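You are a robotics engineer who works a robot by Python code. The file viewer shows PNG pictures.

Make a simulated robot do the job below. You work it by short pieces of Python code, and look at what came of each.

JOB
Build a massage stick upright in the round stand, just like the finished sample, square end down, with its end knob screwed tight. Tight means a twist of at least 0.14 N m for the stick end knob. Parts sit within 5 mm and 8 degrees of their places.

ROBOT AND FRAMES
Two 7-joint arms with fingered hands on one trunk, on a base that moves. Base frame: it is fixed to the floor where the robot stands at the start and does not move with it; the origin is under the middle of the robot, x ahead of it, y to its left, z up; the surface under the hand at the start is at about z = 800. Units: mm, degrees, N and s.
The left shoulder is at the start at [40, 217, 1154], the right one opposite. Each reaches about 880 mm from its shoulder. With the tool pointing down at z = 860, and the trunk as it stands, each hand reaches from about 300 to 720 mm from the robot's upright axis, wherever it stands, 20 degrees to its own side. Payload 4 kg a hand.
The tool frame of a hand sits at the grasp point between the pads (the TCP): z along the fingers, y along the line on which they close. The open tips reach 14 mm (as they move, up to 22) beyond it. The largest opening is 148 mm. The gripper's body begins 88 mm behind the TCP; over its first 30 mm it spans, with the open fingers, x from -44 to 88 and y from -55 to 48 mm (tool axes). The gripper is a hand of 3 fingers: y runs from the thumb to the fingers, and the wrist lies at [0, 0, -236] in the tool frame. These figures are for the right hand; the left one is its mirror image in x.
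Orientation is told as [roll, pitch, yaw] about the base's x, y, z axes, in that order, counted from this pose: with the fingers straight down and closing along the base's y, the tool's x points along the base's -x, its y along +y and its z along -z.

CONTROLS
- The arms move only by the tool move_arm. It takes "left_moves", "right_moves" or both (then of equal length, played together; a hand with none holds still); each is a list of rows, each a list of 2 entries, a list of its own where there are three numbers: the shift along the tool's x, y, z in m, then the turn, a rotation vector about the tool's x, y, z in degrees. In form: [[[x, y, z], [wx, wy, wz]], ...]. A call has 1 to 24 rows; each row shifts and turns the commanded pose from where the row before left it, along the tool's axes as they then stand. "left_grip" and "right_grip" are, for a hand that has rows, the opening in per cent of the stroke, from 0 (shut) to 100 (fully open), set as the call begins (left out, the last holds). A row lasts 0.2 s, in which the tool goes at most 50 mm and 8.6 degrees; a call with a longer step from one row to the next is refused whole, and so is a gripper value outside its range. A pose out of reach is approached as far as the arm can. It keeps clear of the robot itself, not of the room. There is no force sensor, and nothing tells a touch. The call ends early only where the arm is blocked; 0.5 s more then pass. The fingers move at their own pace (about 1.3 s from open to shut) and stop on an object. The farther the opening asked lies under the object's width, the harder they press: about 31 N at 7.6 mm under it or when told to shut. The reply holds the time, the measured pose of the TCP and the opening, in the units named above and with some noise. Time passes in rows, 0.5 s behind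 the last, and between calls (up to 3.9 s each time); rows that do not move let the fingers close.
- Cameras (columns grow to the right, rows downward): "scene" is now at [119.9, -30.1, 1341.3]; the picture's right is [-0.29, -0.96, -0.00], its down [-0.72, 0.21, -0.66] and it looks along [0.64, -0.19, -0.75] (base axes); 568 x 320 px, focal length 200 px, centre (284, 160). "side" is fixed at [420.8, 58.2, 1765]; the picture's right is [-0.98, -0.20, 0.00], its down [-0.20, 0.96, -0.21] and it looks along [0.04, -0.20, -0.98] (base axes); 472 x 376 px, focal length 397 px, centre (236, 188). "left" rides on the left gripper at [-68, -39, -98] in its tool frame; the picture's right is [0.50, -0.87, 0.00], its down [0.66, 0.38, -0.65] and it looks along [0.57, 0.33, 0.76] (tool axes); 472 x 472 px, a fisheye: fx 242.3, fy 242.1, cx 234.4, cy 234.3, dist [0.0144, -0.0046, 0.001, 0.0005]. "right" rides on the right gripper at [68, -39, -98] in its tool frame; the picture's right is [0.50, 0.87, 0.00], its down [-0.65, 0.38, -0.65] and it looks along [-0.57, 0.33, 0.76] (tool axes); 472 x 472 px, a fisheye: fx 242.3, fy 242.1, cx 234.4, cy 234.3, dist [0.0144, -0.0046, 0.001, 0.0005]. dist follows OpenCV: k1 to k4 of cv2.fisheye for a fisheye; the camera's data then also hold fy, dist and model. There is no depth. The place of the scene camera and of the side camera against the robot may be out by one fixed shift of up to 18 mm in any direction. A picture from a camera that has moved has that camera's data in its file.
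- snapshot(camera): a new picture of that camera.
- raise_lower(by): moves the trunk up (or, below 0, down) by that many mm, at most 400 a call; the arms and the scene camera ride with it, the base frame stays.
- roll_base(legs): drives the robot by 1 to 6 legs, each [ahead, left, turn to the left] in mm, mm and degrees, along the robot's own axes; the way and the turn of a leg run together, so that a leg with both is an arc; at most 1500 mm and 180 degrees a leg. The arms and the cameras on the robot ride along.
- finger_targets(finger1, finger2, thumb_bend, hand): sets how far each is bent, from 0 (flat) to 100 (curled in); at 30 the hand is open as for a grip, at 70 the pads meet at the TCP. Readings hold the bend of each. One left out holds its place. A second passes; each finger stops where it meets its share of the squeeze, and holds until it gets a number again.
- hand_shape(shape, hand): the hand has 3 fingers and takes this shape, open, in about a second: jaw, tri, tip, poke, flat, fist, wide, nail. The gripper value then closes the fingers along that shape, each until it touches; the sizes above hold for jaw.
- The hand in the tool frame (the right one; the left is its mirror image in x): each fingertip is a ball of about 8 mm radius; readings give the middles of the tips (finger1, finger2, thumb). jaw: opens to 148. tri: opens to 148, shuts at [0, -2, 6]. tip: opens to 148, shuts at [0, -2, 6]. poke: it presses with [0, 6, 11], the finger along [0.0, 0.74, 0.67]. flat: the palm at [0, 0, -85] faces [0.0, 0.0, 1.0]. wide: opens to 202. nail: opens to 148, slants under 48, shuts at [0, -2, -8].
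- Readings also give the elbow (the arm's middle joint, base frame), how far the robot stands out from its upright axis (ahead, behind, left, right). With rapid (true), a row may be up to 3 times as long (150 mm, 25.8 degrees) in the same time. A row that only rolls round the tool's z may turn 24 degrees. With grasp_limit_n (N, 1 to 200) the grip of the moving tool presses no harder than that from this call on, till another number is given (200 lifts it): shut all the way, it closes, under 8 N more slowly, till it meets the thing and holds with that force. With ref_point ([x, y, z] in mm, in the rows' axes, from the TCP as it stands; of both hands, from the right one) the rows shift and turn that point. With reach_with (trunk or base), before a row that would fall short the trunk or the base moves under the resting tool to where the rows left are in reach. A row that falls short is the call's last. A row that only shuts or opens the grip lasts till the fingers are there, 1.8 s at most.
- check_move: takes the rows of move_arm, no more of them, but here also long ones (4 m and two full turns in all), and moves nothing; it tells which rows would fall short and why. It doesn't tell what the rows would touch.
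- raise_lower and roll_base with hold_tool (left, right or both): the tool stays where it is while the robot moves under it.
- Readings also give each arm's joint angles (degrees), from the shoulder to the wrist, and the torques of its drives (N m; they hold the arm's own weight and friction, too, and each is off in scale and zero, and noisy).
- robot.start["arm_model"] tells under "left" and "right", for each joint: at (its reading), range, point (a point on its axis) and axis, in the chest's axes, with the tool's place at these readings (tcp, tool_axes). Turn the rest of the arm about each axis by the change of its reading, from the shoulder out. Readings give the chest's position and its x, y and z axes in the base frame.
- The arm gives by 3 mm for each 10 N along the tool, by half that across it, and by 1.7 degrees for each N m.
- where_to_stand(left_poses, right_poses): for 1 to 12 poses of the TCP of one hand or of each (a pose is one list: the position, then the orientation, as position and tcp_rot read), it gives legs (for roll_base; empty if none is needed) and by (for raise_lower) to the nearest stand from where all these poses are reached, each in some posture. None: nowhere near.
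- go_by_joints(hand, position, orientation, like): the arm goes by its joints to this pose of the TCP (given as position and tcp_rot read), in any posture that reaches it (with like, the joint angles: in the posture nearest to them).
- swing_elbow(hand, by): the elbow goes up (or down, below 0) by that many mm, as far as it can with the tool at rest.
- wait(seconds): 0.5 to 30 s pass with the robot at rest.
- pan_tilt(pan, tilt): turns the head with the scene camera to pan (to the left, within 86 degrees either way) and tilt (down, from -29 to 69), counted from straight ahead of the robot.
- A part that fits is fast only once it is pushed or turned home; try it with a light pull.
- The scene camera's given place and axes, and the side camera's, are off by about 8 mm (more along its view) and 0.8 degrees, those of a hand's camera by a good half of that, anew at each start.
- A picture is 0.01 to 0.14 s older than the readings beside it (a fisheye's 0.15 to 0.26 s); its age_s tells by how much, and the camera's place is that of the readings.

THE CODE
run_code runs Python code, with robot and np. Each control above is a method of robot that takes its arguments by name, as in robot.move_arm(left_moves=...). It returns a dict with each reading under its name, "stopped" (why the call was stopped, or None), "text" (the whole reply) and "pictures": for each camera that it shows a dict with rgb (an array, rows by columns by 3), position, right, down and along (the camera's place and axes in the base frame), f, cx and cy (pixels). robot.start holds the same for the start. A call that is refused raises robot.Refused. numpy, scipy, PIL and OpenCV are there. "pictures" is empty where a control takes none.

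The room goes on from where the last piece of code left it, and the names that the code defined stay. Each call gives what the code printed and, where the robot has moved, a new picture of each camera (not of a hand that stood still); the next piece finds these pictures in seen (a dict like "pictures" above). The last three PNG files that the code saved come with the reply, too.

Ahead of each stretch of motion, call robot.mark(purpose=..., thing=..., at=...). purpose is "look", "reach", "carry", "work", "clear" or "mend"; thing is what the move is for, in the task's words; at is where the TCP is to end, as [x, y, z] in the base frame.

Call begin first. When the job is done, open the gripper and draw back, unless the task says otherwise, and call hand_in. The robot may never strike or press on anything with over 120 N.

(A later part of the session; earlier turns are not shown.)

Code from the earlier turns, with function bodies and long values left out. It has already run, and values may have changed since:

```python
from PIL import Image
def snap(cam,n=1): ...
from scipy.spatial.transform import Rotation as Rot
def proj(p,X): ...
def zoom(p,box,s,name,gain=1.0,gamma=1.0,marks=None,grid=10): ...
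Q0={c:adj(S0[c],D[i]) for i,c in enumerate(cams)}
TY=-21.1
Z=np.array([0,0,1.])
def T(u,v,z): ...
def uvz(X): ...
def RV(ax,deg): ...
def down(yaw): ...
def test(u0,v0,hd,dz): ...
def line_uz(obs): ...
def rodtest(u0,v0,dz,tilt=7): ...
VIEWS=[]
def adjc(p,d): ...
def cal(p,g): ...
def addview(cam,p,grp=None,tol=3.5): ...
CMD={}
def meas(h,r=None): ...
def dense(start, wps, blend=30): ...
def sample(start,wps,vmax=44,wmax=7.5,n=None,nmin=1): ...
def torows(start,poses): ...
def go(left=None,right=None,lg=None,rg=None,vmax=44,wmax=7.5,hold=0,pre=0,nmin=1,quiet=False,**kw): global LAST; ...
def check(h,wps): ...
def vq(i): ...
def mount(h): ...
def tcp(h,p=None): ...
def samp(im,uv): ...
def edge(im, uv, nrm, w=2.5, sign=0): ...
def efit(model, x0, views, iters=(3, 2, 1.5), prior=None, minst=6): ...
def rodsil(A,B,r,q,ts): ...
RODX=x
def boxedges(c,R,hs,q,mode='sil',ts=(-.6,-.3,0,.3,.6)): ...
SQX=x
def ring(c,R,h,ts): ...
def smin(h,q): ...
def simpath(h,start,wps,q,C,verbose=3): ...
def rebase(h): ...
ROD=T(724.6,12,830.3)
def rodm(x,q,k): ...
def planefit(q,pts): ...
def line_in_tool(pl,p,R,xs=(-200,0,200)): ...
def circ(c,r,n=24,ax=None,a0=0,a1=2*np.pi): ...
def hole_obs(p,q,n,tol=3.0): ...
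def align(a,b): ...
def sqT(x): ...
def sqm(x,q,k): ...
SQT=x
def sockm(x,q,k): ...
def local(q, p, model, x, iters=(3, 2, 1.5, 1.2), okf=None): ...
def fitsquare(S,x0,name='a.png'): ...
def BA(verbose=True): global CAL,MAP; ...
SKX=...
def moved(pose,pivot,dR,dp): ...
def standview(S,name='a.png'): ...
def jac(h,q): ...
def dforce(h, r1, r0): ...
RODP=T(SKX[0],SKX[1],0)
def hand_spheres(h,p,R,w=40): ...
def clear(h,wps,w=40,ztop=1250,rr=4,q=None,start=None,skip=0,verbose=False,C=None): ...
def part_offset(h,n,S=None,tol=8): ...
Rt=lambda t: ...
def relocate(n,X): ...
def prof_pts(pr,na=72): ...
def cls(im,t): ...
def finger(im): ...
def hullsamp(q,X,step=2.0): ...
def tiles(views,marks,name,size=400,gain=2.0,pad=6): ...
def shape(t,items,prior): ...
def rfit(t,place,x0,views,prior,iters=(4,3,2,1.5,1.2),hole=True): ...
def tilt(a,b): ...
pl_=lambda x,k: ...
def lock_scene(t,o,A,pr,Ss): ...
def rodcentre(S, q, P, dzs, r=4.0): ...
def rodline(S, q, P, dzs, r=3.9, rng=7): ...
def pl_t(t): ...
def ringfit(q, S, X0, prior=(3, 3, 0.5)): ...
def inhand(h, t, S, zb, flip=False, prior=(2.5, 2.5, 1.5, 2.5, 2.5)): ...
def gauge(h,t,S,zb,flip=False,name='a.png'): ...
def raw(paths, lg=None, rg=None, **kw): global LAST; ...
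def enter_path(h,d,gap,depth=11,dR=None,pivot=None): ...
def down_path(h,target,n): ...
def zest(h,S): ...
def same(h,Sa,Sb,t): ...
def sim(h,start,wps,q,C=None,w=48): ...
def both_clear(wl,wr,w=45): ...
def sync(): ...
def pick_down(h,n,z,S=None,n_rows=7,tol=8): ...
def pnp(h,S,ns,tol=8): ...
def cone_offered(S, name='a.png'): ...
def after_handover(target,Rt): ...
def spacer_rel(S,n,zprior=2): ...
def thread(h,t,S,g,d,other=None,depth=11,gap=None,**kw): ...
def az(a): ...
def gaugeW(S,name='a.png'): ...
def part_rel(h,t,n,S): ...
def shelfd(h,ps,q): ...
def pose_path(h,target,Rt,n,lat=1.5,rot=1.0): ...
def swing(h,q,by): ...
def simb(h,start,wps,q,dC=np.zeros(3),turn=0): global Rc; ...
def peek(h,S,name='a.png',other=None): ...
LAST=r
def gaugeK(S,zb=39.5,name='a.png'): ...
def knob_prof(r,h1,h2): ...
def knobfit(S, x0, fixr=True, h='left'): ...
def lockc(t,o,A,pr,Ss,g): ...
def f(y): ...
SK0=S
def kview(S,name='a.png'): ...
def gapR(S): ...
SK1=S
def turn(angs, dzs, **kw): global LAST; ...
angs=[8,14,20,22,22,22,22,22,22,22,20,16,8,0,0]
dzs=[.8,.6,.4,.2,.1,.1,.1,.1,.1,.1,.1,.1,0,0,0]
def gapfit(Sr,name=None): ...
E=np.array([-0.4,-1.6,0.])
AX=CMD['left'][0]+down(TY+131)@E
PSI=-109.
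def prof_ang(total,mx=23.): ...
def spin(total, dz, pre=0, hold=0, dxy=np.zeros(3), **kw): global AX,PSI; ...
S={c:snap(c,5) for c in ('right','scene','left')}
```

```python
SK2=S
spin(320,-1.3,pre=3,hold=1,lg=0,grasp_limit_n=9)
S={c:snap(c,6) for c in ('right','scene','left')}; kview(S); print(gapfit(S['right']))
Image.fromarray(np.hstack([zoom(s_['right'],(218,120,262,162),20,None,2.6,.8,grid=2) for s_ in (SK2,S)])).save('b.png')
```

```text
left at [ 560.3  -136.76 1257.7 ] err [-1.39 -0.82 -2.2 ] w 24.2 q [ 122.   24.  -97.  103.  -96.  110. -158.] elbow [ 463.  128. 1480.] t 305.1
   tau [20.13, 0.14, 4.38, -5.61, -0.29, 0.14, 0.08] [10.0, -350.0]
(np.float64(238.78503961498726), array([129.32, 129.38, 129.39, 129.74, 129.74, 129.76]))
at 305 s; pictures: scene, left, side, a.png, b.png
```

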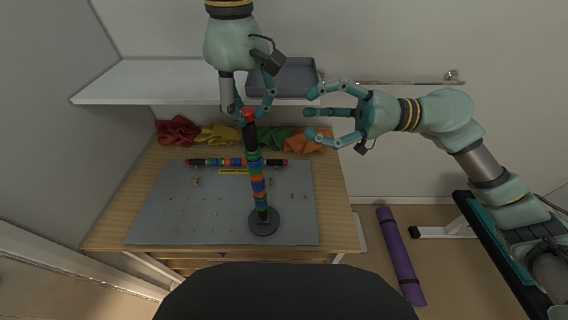

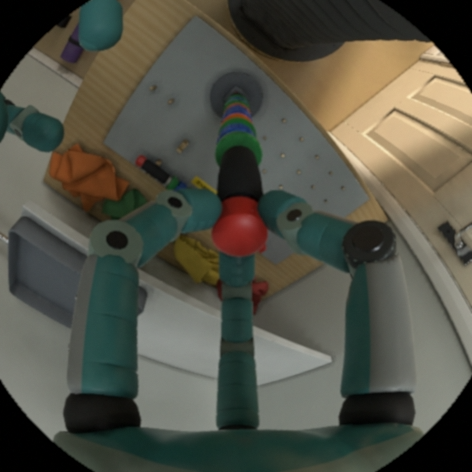

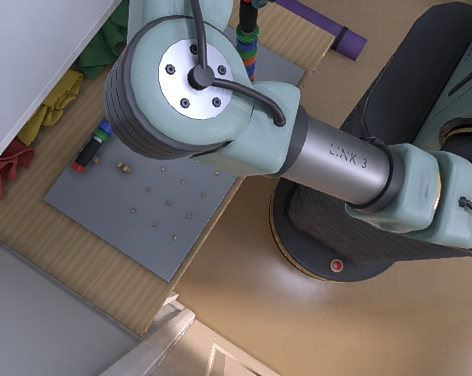

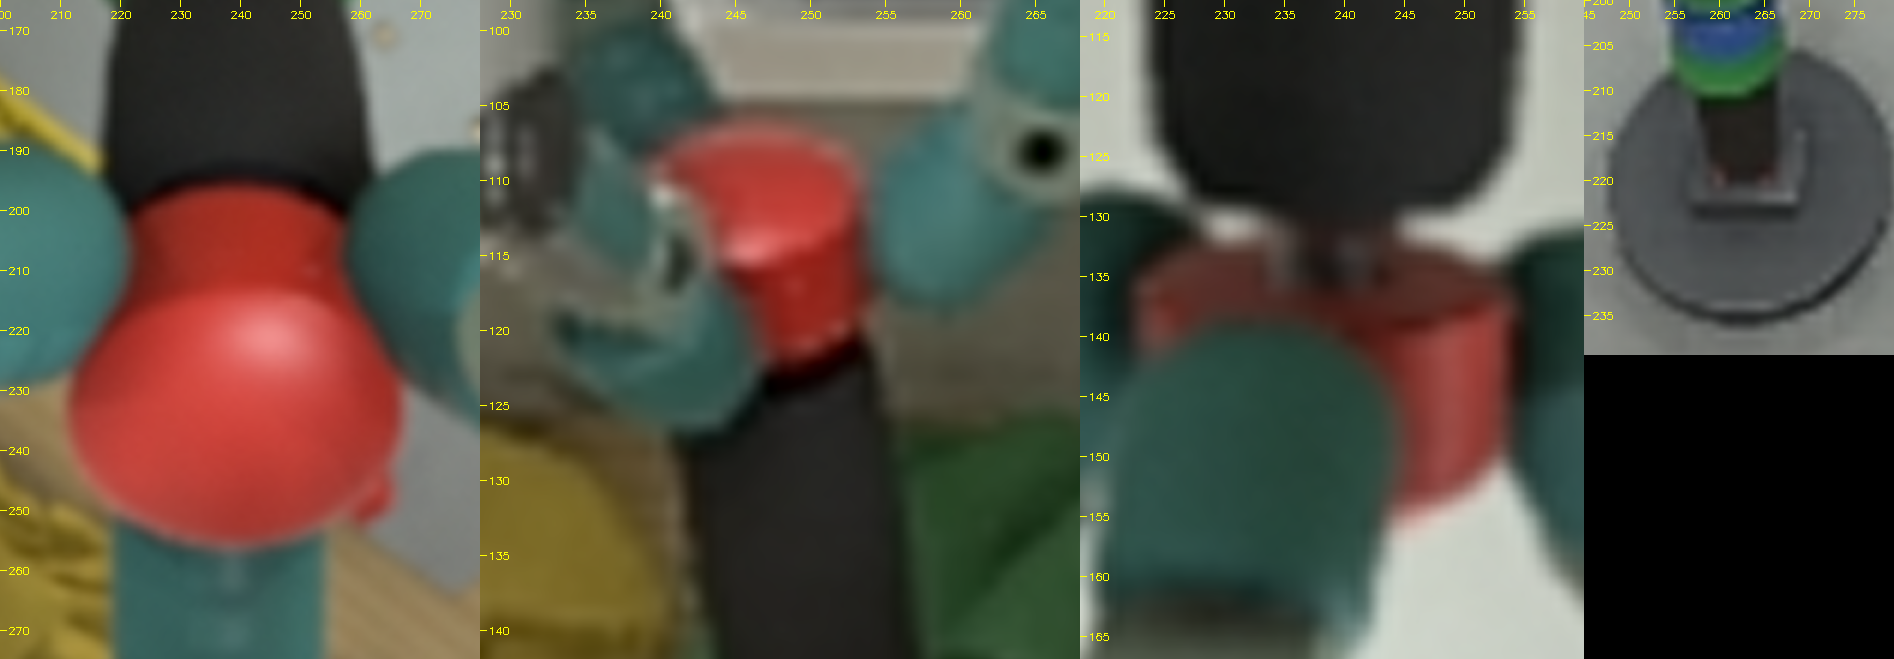

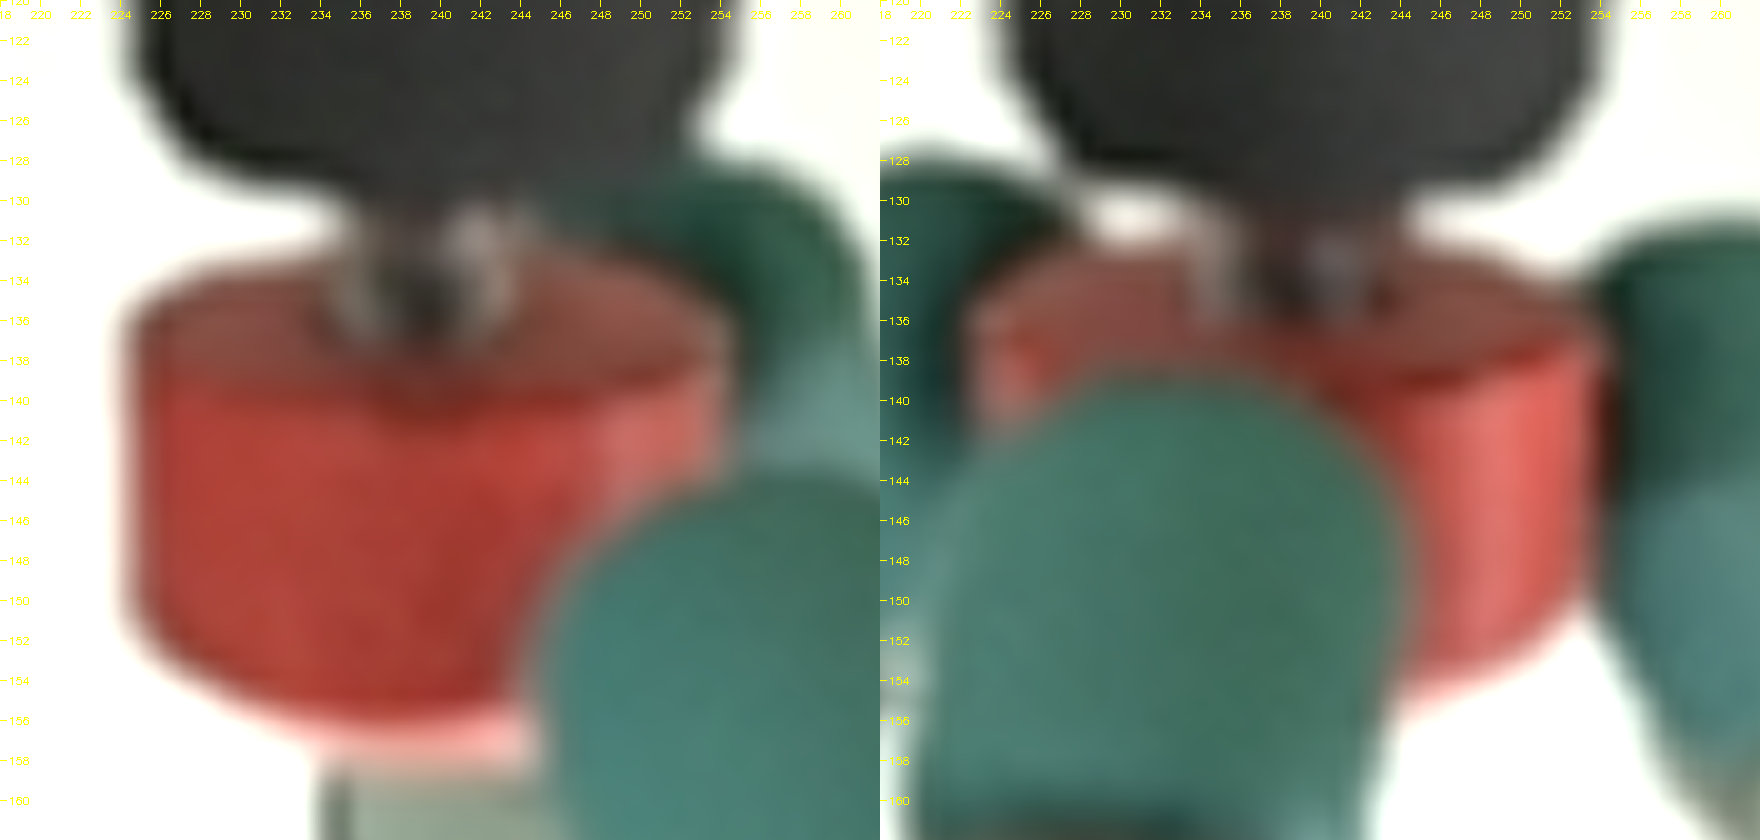

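```python
def depth(Sr):
    gray=Sr['rgbf'].mean(2); cx,_=gapfit(Sr); o=[]
    for dx in (8,9,10,11):
        ys=np.arange(140,162,.1); v=samp(gray,np.c_[np.full(len(ys),cx+dx),ys]); g=np.gradient(v); k=np.argmax(g); w=np.clip(g[max(0,k-15):k+16],0,None); o.append((w*ys[max(0,k-15):k+16]).sum()/w.sum())
    return round(cx,2),np.round(o,2)
print(depth(S['right']))
HIST=[]
def cycle():
    global S
    spin(-320,0,pre=1,lg=25)
    r=spin(320,-1.11,pre=2,hold=1,lg=0,grasp_limit_n=8)
    S={c:snap(c,5) for c in ('right','scene','left')}; d=depth(S['right']); HIST.append((S,r)); print('DEPTH',d); return r['left_joint torques'][6],d[1].mean()
last=depth(S['right'])[1].mean()
for i in range(2):
    t7,d=cycle()
    if t7<0.03 or last-d<0.6 or LAST['stopped']: break
    last=d
kview(S)
```

```text
(np.float64(238.79), array([154.24, 154.1 , 153.82, 153.17]))
left at [ 560.68 -139.4  1258.6 ] err [-0.54 -2.44 -1.3 ] w 37.1 q [ 104.   23.  -73.  103. -125.  139.  153.] elbow [ 502.  120. 1399.] t 309.8
   tau [19.41, -0.83, 4.5, -3.87, -0.33, 0.22, 0.24] [330.0, -30.0]
left at [ 560.47 -136.91 1256.7 ] err [-1.22 -0.97 -2.09] w 24.1 q [ 122.   24.  -97.  103.  -96.  109. -157.] elbow [ 464.  126. 1479.] t 314.4
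   tau [20.24, -0.94, 4.44, -5.06, -0.14, 0.09, 0.12] [10.0, -350.0]
DEPTH (np.float64(238.24), array([153.95, 153.84, 153.21, 152.74]))
at 314 s; pictures: scene, side, a.png
```

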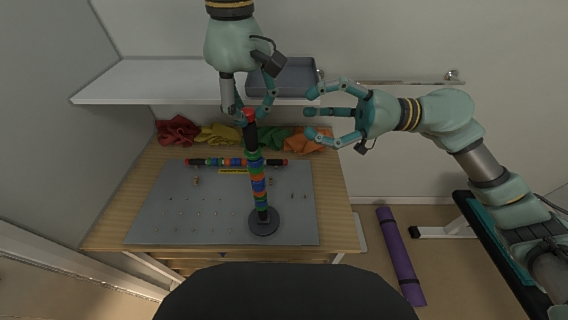

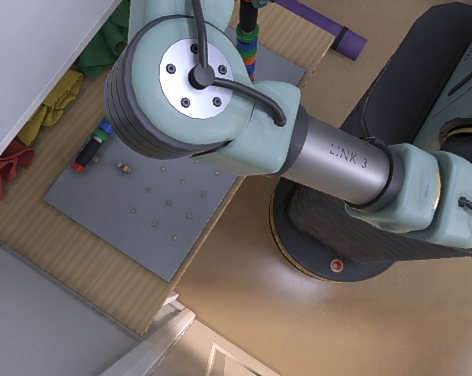

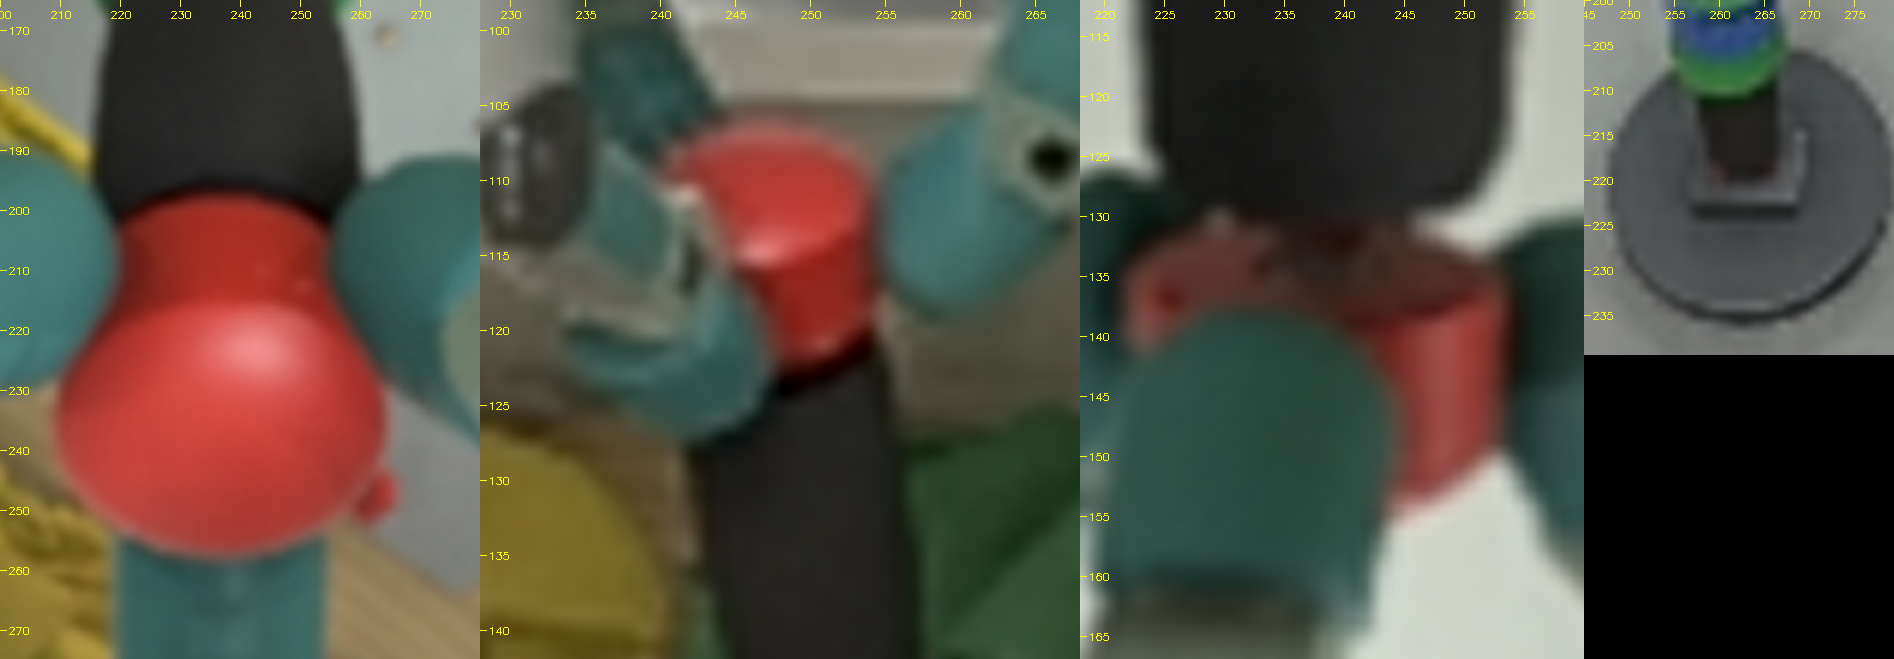

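```python
def depth2(Sr):
    gray=Sr['rgbf'].mean(2); cx,d=depth(Sr); o=[]
    for dx in (10,11,12):
        ys=np.arange(122,134,.1); v=samp(gray,np.c_[np.full(len(ys),cx+dx),ys]); g=np.gradient(v); k=np.argmax(g); w=np.clip(g[max(0,k-12):k+13],0,None); o.append((w*ys[max(0,k-12):k+13]).sum()/w.sum())
    return round(cx,2),round(d.mean(),2),np.round(o,2),round(d.mean()-np.mean(o),2)
print(depth2(SK1['right'])); print(depth2(S['right']))
for i in range(2):
    t7,d=cycle(); print(depth2(S['right']))
    if t7<0.03 or LAST['stopped']: break
kview(S)
Image.fromarray(np.hstack([zoom(s_[0]['right'],(218,120,260,162),14,None,2.6,.8,grid=2) for s_ in HIST[-3:]])).save('b.png')
```

```text
(np.float64(239.61), np.float64(148.54), array([128.84, 128.67, 127.95]), np.float64(20.05))
(np.float64(238.24), np.float64(153.44), array([129.62, 129.37, 129.03]), np.float64(24.09))
left at [ 560.16 -137.24 1256.9 ] err [-1.05 -0.28 -1.89] w 36.4 q [ 105.   23.  -74.  103. -123.  138.  154.] elbow [ 504.  121. 1401.] t 319.1
   tau [19.46, -0.81, 4.09, -3.75, -0.35, 0.25, 0.23] [330.0, -30.0]
left at [ 560.24 -136.89 1256.3 ] err [-1.45 -0.95 -1.38] w 23.1 q [ 122.   24.  -98.  103.  -96.  109. -157.] elbow [ 466.  131. 1480.] t 323.8
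   tau [20.57, -0.35, 4.57, -5.57, -0.25, 0.2, 0.03] [10.0, -350.0]
DEPTH (np.float64(238.42), array([152.68, 152.31, 152.13, 151.87]))
(np.float64(238.42), np.float64(152.25), array([129.51, 129.42, 129.26]), np.float64(22.85))
left at [ 558.49 -138.75 1255.7 ] err [-2.72 -1.78 -1.98] w 36.4 q [ 105.   23.  -74.  103. -123.  138.  154.] elbow [ 500.  120. 1401.] t 328.5
   tau [20.55, -0.71, 4.48, -3.94, -0.32, 0.25, 0.18] [330.0, -30.0]
left at [ 560.54 -137.1  1254.8 ] err [-1.15 -1.16 -1.77] w 24.0 q [ 122.   24.  -98.  103.  -95.  108. -157.] elbow [ 463.  130. 1482.] t 333.1
   tau [19.18, -0.27, 3.68, -4.67, -0.28, 0.15, -0.09] [10.0, -350.0]
DEPTH (np.float64(239.4), array([150.99, 150.79, 150.15, 149.81]))
(np.float64(239.4), np.float64(150.44), array([128.5 , 128.25, 127.99]), np.float64(22.19))
at 333 s; pictures: scene, side, a.png, b.png
```

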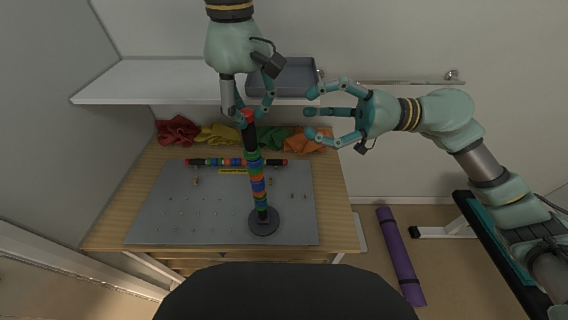

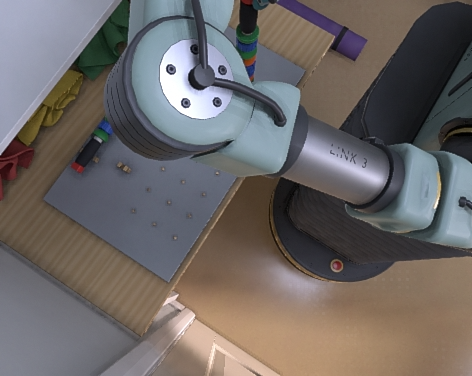

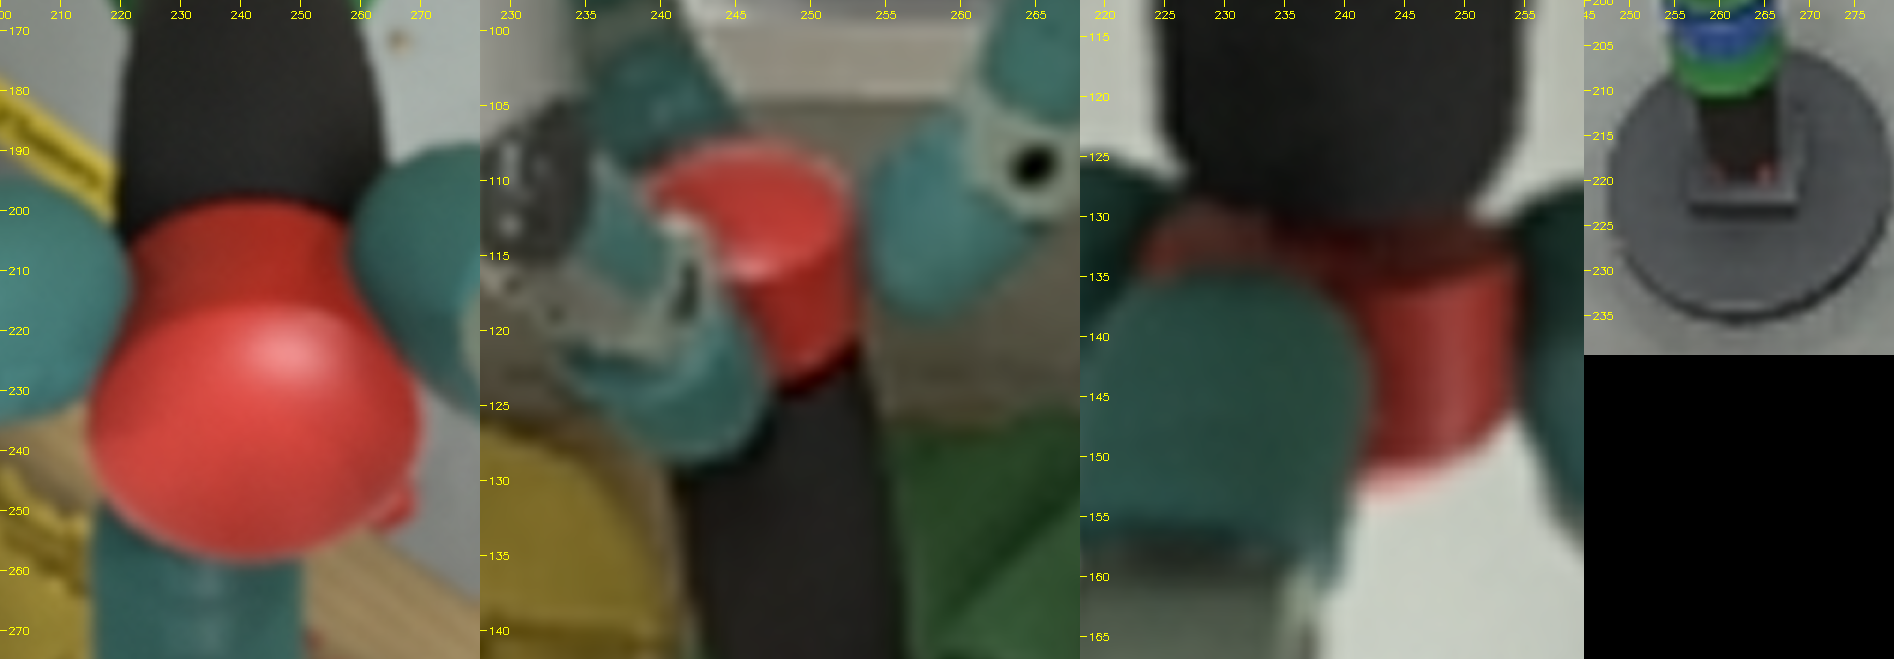

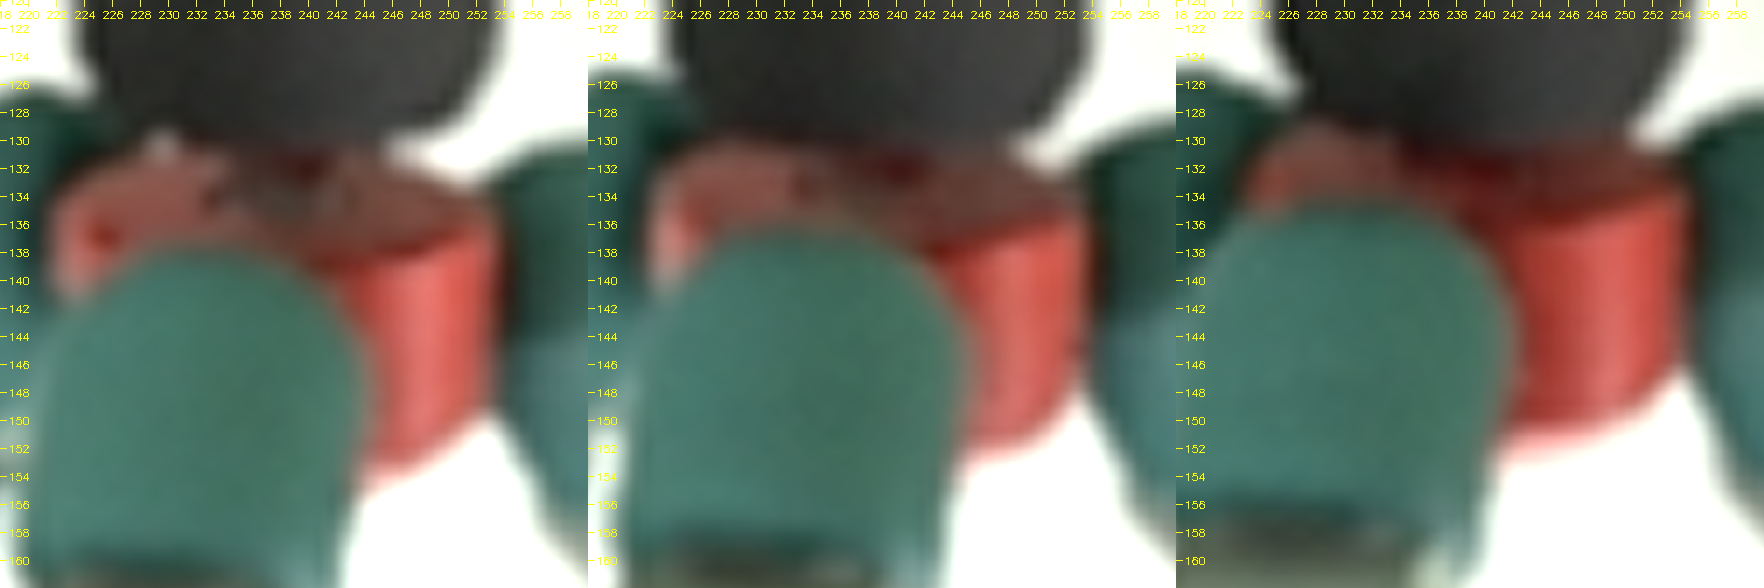

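```python
rs=[robot.snapshot(camera='left') for i in range(8)]
print(rs[0].keys()); print([r_.get('left_joint torques',[None]*7)[6] for r_ in rs])
KS=T(830,-205,835); found=[]
def walk(o,name,d=0):
    if isinstance(o,dict):
        if 'rgb' in o and 'position' in o and 'along' in o:
            try:
                if o.get('model')=='fisheye': found.append((np.linalg.norm(np.array(o['position'])-KS),name,o))
            except Exception: pass
        elif d<3:
            for k,v in list(o.items())[:60]: walk(v,name+'.'+str(k),d+1)
    elif isinstance(o,(list,tuple)) and d<3 and len(o)<80:
        for k,v in enumerate(o): walk(v,name+'.'+str(k),d+1)
for k,v in list(globals().items()):
    if not k.startswith('_') and k not in('found',): walk(v,k)
found.sort(key=lambda z:z[0]); print([(round(f[0]),f[1],uvz(np.array(f[2]['position'])).round().tolist()) for f in found[:25]])
```

```text
dict_keys(['stopped', 'text', 'taken', 'pictures'])
[None, None, None, None, None, None, None, None]
[(135, 'S20.left', [736.0, -144.0, 911.0]), (141, 'S17.left', [736.0, -146.0, 922.0]), (145, 'S18', [736.0, -148.0, 929.0]), (165, 'S35.left', [756.0, -77.0, 909.0]), (166, 'S19.left', [736.0, -144.0, 957.0]), (178, 'S36', [756.0, -75.0, 932.0]), (180, 'S16.left', [730.0, -137.0, 968.0]), (180, 'S12.left', [731.0, -137.0, 969.0]), (191, 'q_', [753.0, -72.0, 948.0]), (193, 'S34.left', [753.0, -74.0, 953.0]), (209, 'S42.right', [650.0, -260.0, 925.0]), (224, 'q3', [674.0, -312.0, 954.0]), (233, 'VIEWS.8.p', [675.0, -57.0, 925.0]), (233, 'S11.left', [676.0, -94.0, 971.0]), (242, 'S41.right', [650.0, -260.0, 987.0]), (243, 'Sg', [703.0, -10.0, 905.0]), (244, 'S28', [702.0, -10.0, 907.0]), (251, 'S29', [702.0, -9.0, 927.0]), (263, 'VIEWS.9.p', [661.0, -56.0, 971.0]), (263, 'S6', [661.0, -56.0,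 971.0]), (263, 'S5.left', [661.0, -56.0, 971.0]), (286, 'SW3', [616.0, -45.0, 937.0]), (291, 'S2.left', [720.0, 49.0, 924.0]), (291, 'S3.left', [719.0, 50.0, 920.0]), (292, 'S12.right', [601.0, -340.0, 956.0])]
at 333 s; pictures: none, as the robot has not moved
```

```python
print(rs[0]['text'][:300])
D={f[1]:f[2] for f in found}; ims=[]
for nme in ('S20.left','S18','S35.left','S42.right','q3','S16.left'):
    o=D[nme]; g_='right' if ('right' in nme or nme=='q3') else 'left'; q=o if nme=='q3' else cal(o,g_); c=proj(q,KS)[0]; print(nme,c)
    ims.append(zoom(o,(c[0]-45,c[1]-45,c[0]+45,c[1]+45),6,None,2.0,.8,grid=20)[:539,:539])
Image.fromarray(np.vstack([np.hstack(ims[:3]),np.hstack(ims[3:])])).save('a.png')
```

```text
taken
S20.left [ 261.42 -207.32]
S18 [ 248.61 -171.01]
S35.left [ 450.5  -169.96]
S42.right [ 13.12 243.97]
q3 [ 14.91 206.72]
S16.left [ 256.78 -130.65]
at 333 s; pictures: a.png
```

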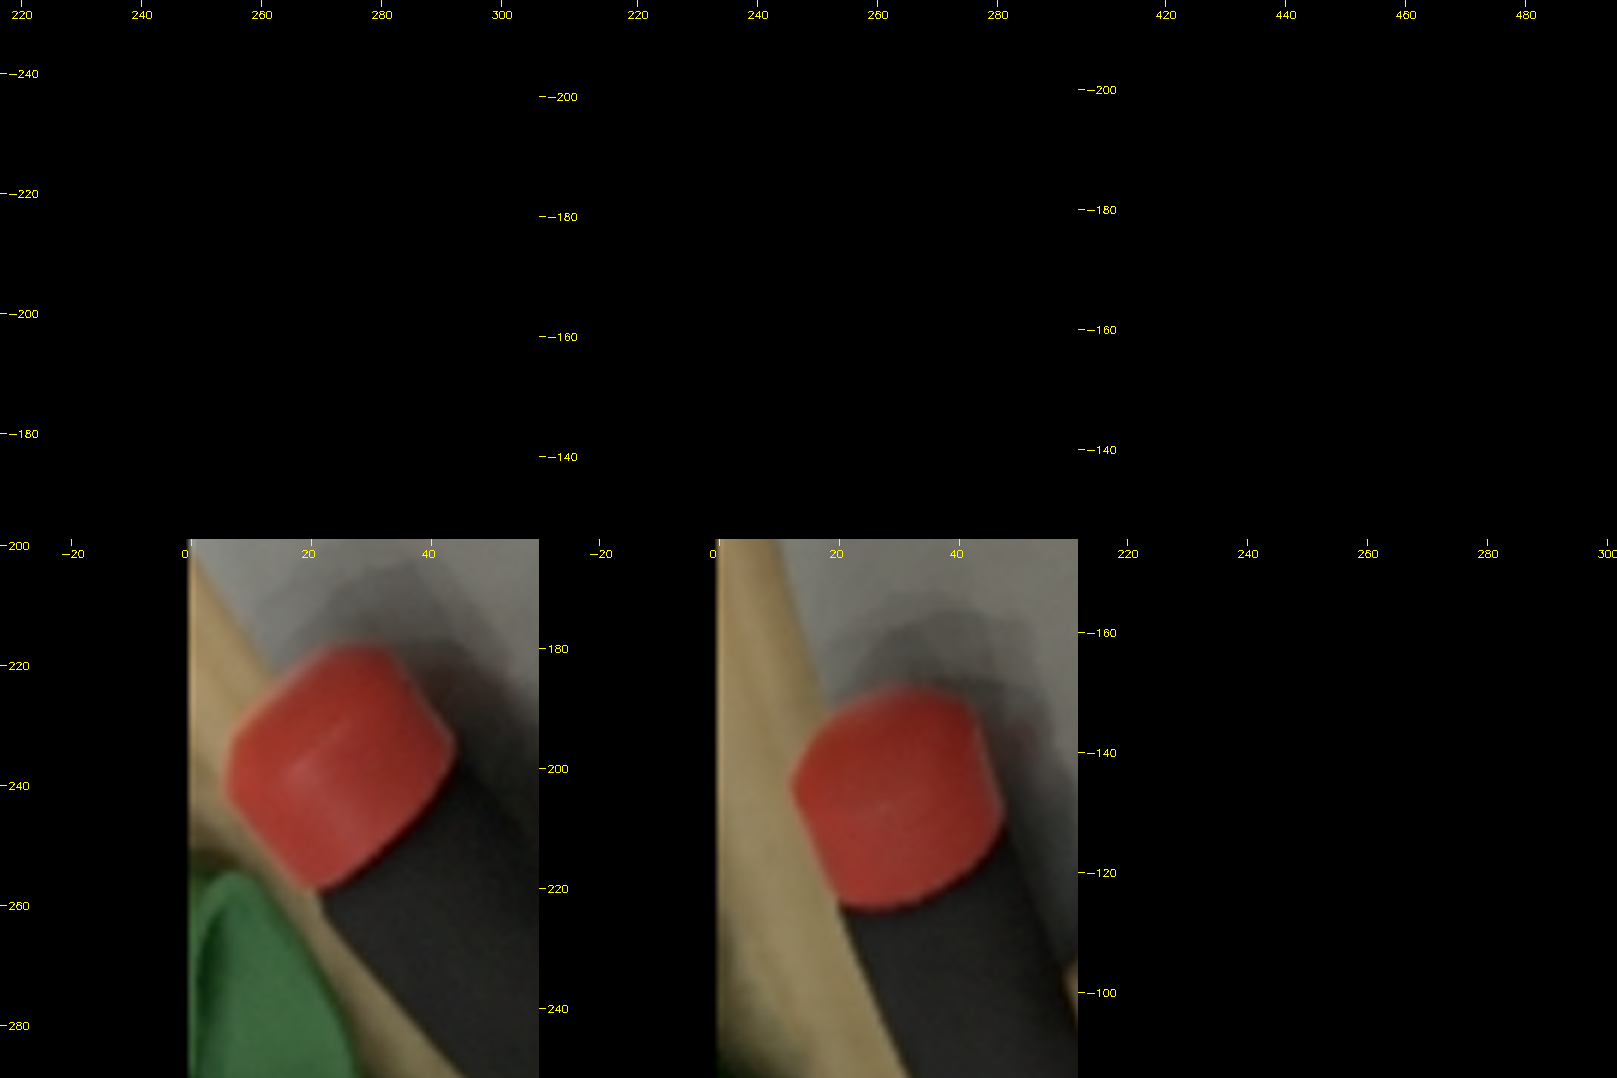

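```python
Sx={c:snap(c,12) for c in ('left','scene','side','right')}
KS=T(826,-192,835); ims=[]
for o,g_,w in ((Sx['scene'],'scene1',9),(Sx['left'],'left',16),(Sx['side'],'side',12),(SK0['left'],'left',16),(SK2['left'],'left',16),(D['S41.right'],'right',30)):
    c=proj(cal(o,g_),KS)[0]; ims.append(zoom(o,(c[0]-w,c[1]-w,c[0]+w,c[1]+w),270/w,None,1.7,.8,grid=5)[:539,:539])
Image.fromarray(np.vstack([np.hstack(ims[:3]),np.hstack(ims[3:])])).save('a.png')
zoom(Sx['right'],(195,0,285,170),6,'b.png',2,.8);
```

```text
at 333 s; pictures: a.png, b.png
```

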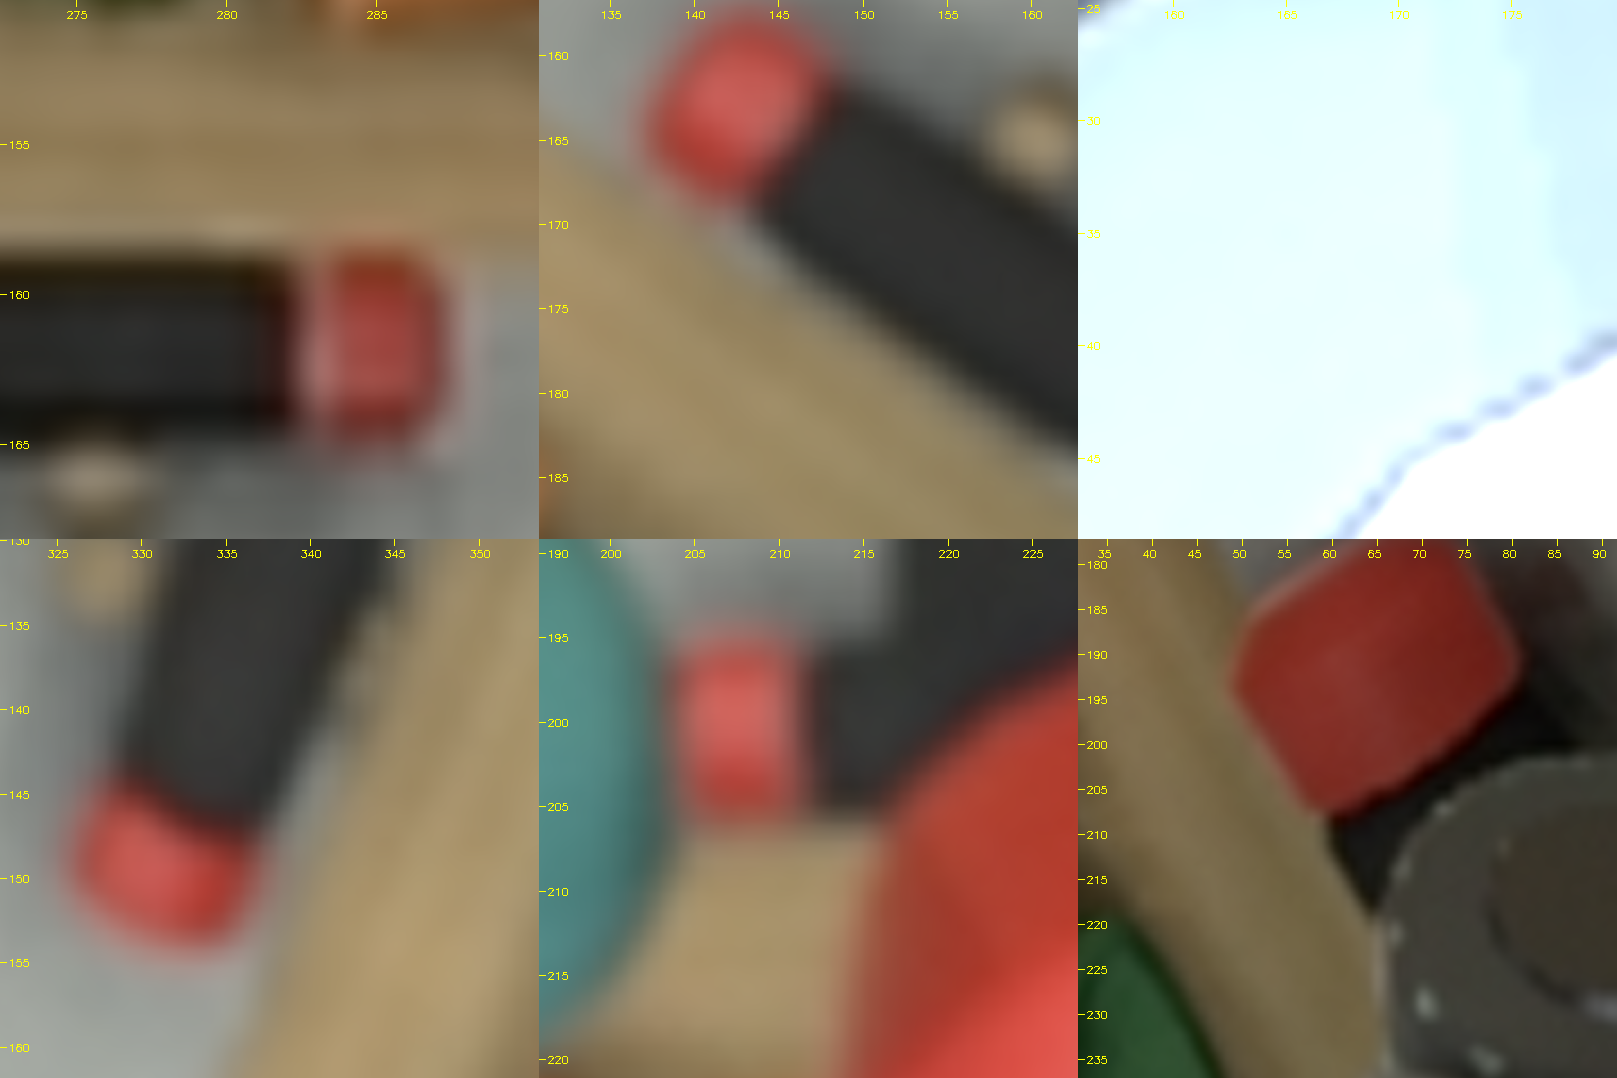

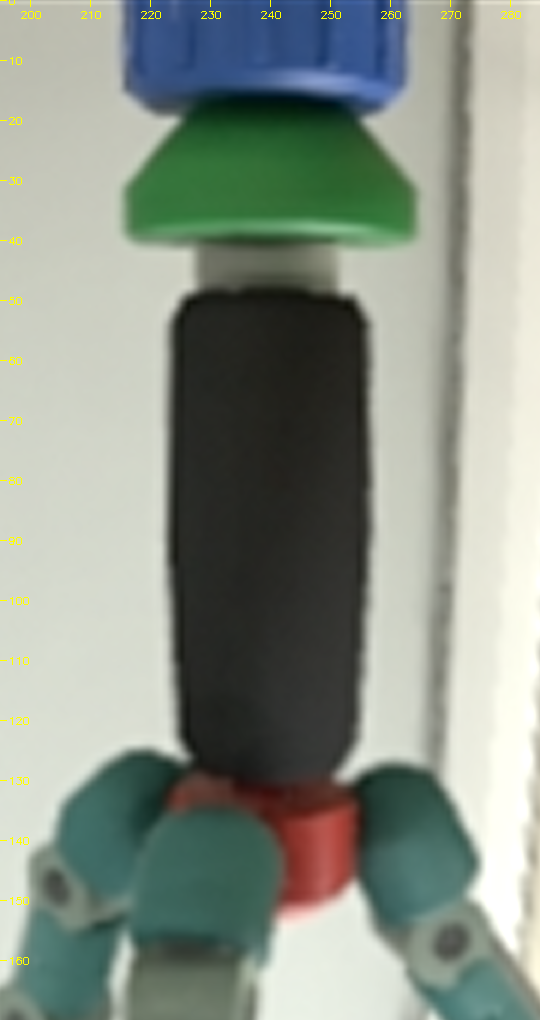

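```python
found2=[]
def walk2(o,name,d=0):
    if isinstance(o,dict):
        if 'rgb' in o and 'position' in o and 'along' in o: found2.append((name,o))
        elif d<3:
            for k,v in list(o.items())[:60]: walk2(v,name+'.'+str(k),d+1)
    elif isinstance(o,(list,tuple)) and d<3 and len(o)<80:
        for k,v in enumerate(o): walk2(v,name+'.'+str(k),d+1)
for k,v in list(globals().items()):
    if not k.startswith('_') and k not in('found','found2','D','rs'): walk2(v,k)
seen_=set()
for n_,o in found2:
    key=(o['rgb'].shape,tuple(np.round(o['position'],1)),int(o['rgb'][::7,::7].sum()))
    if key in seen_: continue
    seen_.add(key)
    if o.get('model')=='fisheye': 
        if not n_.startswith(('HIST','SK')): print(n_,uvz(np.array(o['position'])).round().astype(int).tolist(),end=' | ')
    elif o['rgb'].shape[0]==376: print('SIDE',n_,end=' | ')
print(); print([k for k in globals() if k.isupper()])
```

```text
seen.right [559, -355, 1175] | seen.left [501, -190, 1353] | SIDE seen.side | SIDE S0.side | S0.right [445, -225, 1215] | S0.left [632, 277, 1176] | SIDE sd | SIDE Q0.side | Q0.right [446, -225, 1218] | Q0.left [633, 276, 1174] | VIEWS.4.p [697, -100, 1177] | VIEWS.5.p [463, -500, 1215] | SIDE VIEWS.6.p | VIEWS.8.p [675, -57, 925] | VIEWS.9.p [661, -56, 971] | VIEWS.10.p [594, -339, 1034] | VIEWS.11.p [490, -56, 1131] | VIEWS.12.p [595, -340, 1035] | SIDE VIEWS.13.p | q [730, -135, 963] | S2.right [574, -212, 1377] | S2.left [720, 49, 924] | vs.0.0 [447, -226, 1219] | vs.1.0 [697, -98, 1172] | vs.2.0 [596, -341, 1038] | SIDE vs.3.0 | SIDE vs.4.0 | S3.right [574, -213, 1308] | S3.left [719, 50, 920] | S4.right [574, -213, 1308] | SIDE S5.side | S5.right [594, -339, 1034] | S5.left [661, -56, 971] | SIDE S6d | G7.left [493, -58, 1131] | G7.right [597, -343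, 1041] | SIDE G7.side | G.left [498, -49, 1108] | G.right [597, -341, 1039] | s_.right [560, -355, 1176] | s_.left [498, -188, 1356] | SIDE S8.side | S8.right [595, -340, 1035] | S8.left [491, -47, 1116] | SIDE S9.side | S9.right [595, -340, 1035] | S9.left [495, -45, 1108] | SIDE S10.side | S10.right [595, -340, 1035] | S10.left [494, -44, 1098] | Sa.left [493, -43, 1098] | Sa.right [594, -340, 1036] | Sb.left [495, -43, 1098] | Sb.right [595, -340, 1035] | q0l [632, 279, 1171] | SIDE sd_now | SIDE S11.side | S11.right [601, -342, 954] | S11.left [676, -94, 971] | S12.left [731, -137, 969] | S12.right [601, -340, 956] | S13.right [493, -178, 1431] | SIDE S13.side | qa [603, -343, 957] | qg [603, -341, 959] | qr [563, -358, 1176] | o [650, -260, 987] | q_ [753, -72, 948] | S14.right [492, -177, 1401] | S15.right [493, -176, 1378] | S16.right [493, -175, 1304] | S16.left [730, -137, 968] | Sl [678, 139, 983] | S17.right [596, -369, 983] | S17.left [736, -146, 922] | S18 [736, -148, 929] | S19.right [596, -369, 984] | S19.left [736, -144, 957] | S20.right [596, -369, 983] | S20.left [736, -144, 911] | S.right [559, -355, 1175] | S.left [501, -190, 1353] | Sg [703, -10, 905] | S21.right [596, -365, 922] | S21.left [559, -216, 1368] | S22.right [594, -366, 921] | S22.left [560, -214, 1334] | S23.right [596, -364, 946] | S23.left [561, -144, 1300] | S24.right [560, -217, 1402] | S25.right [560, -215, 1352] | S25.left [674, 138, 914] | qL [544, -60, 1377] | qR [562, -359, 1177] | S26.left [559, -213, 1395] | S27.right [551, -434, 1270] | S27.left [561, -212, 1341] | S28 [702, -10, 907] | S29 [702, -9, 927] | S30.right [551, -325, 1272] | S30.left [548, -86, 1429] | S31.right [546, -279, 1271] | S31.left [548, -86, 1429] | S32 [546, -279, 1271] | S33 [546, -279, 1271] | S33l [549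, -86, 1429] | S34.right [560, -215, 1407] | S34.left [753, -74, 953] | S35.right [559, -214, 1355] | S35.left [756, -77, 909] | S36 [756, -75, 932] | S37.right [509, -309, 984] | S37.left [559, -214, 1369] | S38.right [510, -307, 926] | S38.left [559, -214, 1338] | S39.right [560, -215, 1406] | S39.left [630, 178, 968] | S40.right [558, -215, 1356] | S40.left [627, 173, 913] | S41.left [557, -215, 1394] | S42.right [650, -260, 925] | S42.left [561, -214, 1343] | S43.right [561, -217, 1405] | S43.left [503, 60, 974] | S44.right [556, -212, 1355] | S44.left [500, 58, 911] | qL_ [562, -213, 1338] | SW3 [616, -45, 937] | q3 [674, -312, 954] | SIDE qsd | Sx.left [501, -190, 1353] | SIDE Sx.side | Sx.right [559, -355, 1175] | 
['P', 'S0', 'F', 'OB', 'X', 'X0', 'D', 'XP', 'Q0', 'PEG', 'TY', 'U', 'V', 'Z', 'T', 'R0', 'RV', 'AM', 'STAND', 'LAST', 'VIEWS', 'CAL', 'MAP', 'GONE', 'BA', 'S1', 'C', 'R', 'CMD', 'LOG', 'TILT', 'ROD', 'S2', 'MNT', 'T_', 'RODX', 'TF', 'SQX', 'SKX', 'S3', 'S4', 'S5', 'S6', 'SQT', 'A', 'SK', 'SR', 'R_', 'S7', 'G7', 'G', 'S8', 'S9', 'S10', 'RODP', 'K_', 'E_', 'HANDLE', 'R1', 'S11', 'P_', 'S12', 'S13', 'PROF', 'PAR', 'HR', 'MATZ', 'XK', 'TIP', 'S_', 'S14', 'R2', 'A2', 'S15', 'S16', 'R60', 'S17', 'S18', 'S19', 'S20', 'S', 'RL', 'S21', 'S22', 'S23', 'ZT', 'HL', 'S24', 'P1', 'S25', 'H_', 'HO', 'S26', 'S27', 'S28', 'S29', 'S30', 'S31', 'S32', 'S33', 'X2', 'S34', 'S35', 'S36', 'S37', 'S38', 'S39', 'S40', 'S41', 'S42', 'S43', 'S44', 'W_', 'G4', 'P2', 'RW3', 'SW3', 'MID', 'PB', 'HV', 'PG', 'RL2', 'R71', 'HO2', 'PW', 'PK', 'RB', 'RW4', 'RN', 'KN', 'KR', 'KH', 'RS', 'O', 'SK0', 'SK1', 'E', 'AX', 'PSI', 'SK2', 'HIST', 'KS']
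at 333 s; pictures: none, as the robot has not moved
```

```python
print('ROD',ROD,'RODX',RODX,'RODP',RODP,'SQX',SQX,'SKX',SKX,'SQT',SQT)
print(VIEWS[4].keys(),[ (i,v.get('g'),v.get('name')) for i,v in enumerate(VIEWS)])
ims=[zoom(Q0['left'],(0,0,472,472),1.9,None,1.5,.9,grid=50),zoom(VIEWS[4]['p'],(0,0,472,472),1.9,None,1.5,.9,grid=50)]
Image.fromarray(np.hstack(ims)).save('a.png'); zoom(Q0['side'],(50,10,260,220),5,'b.png',1.1,.9,grid=20);
```

```text
ROD [ 680.34 -249.66  830.3 ] RODX [726.84 830.1  721.87 832.49   3.78] RODP [ 473.24 -327.45    0.  ] SQX [722.84 209.05 829.98  12.08  10.     7.4 ] SKX [ 559.4  -135.13  838.56    0.48   11.07   20.03   54.81   15.49] SQT [196.47  -5.51  10.57  22.93]
dict_keys(['cam', 'p', 'obs', 'grp', 'E']) [(0, None, None), (1, None, None), (2, None, None), (3, None, None), (4, None, None), (5, None, None), (6, None, None), (7, None, None), (8, None, None), (9, None, None), (10, None, None), (11, None, None), (12, None, None), (13, None, None), (14, None, None)]
at 333 s; pictures: a.png, b.png
```

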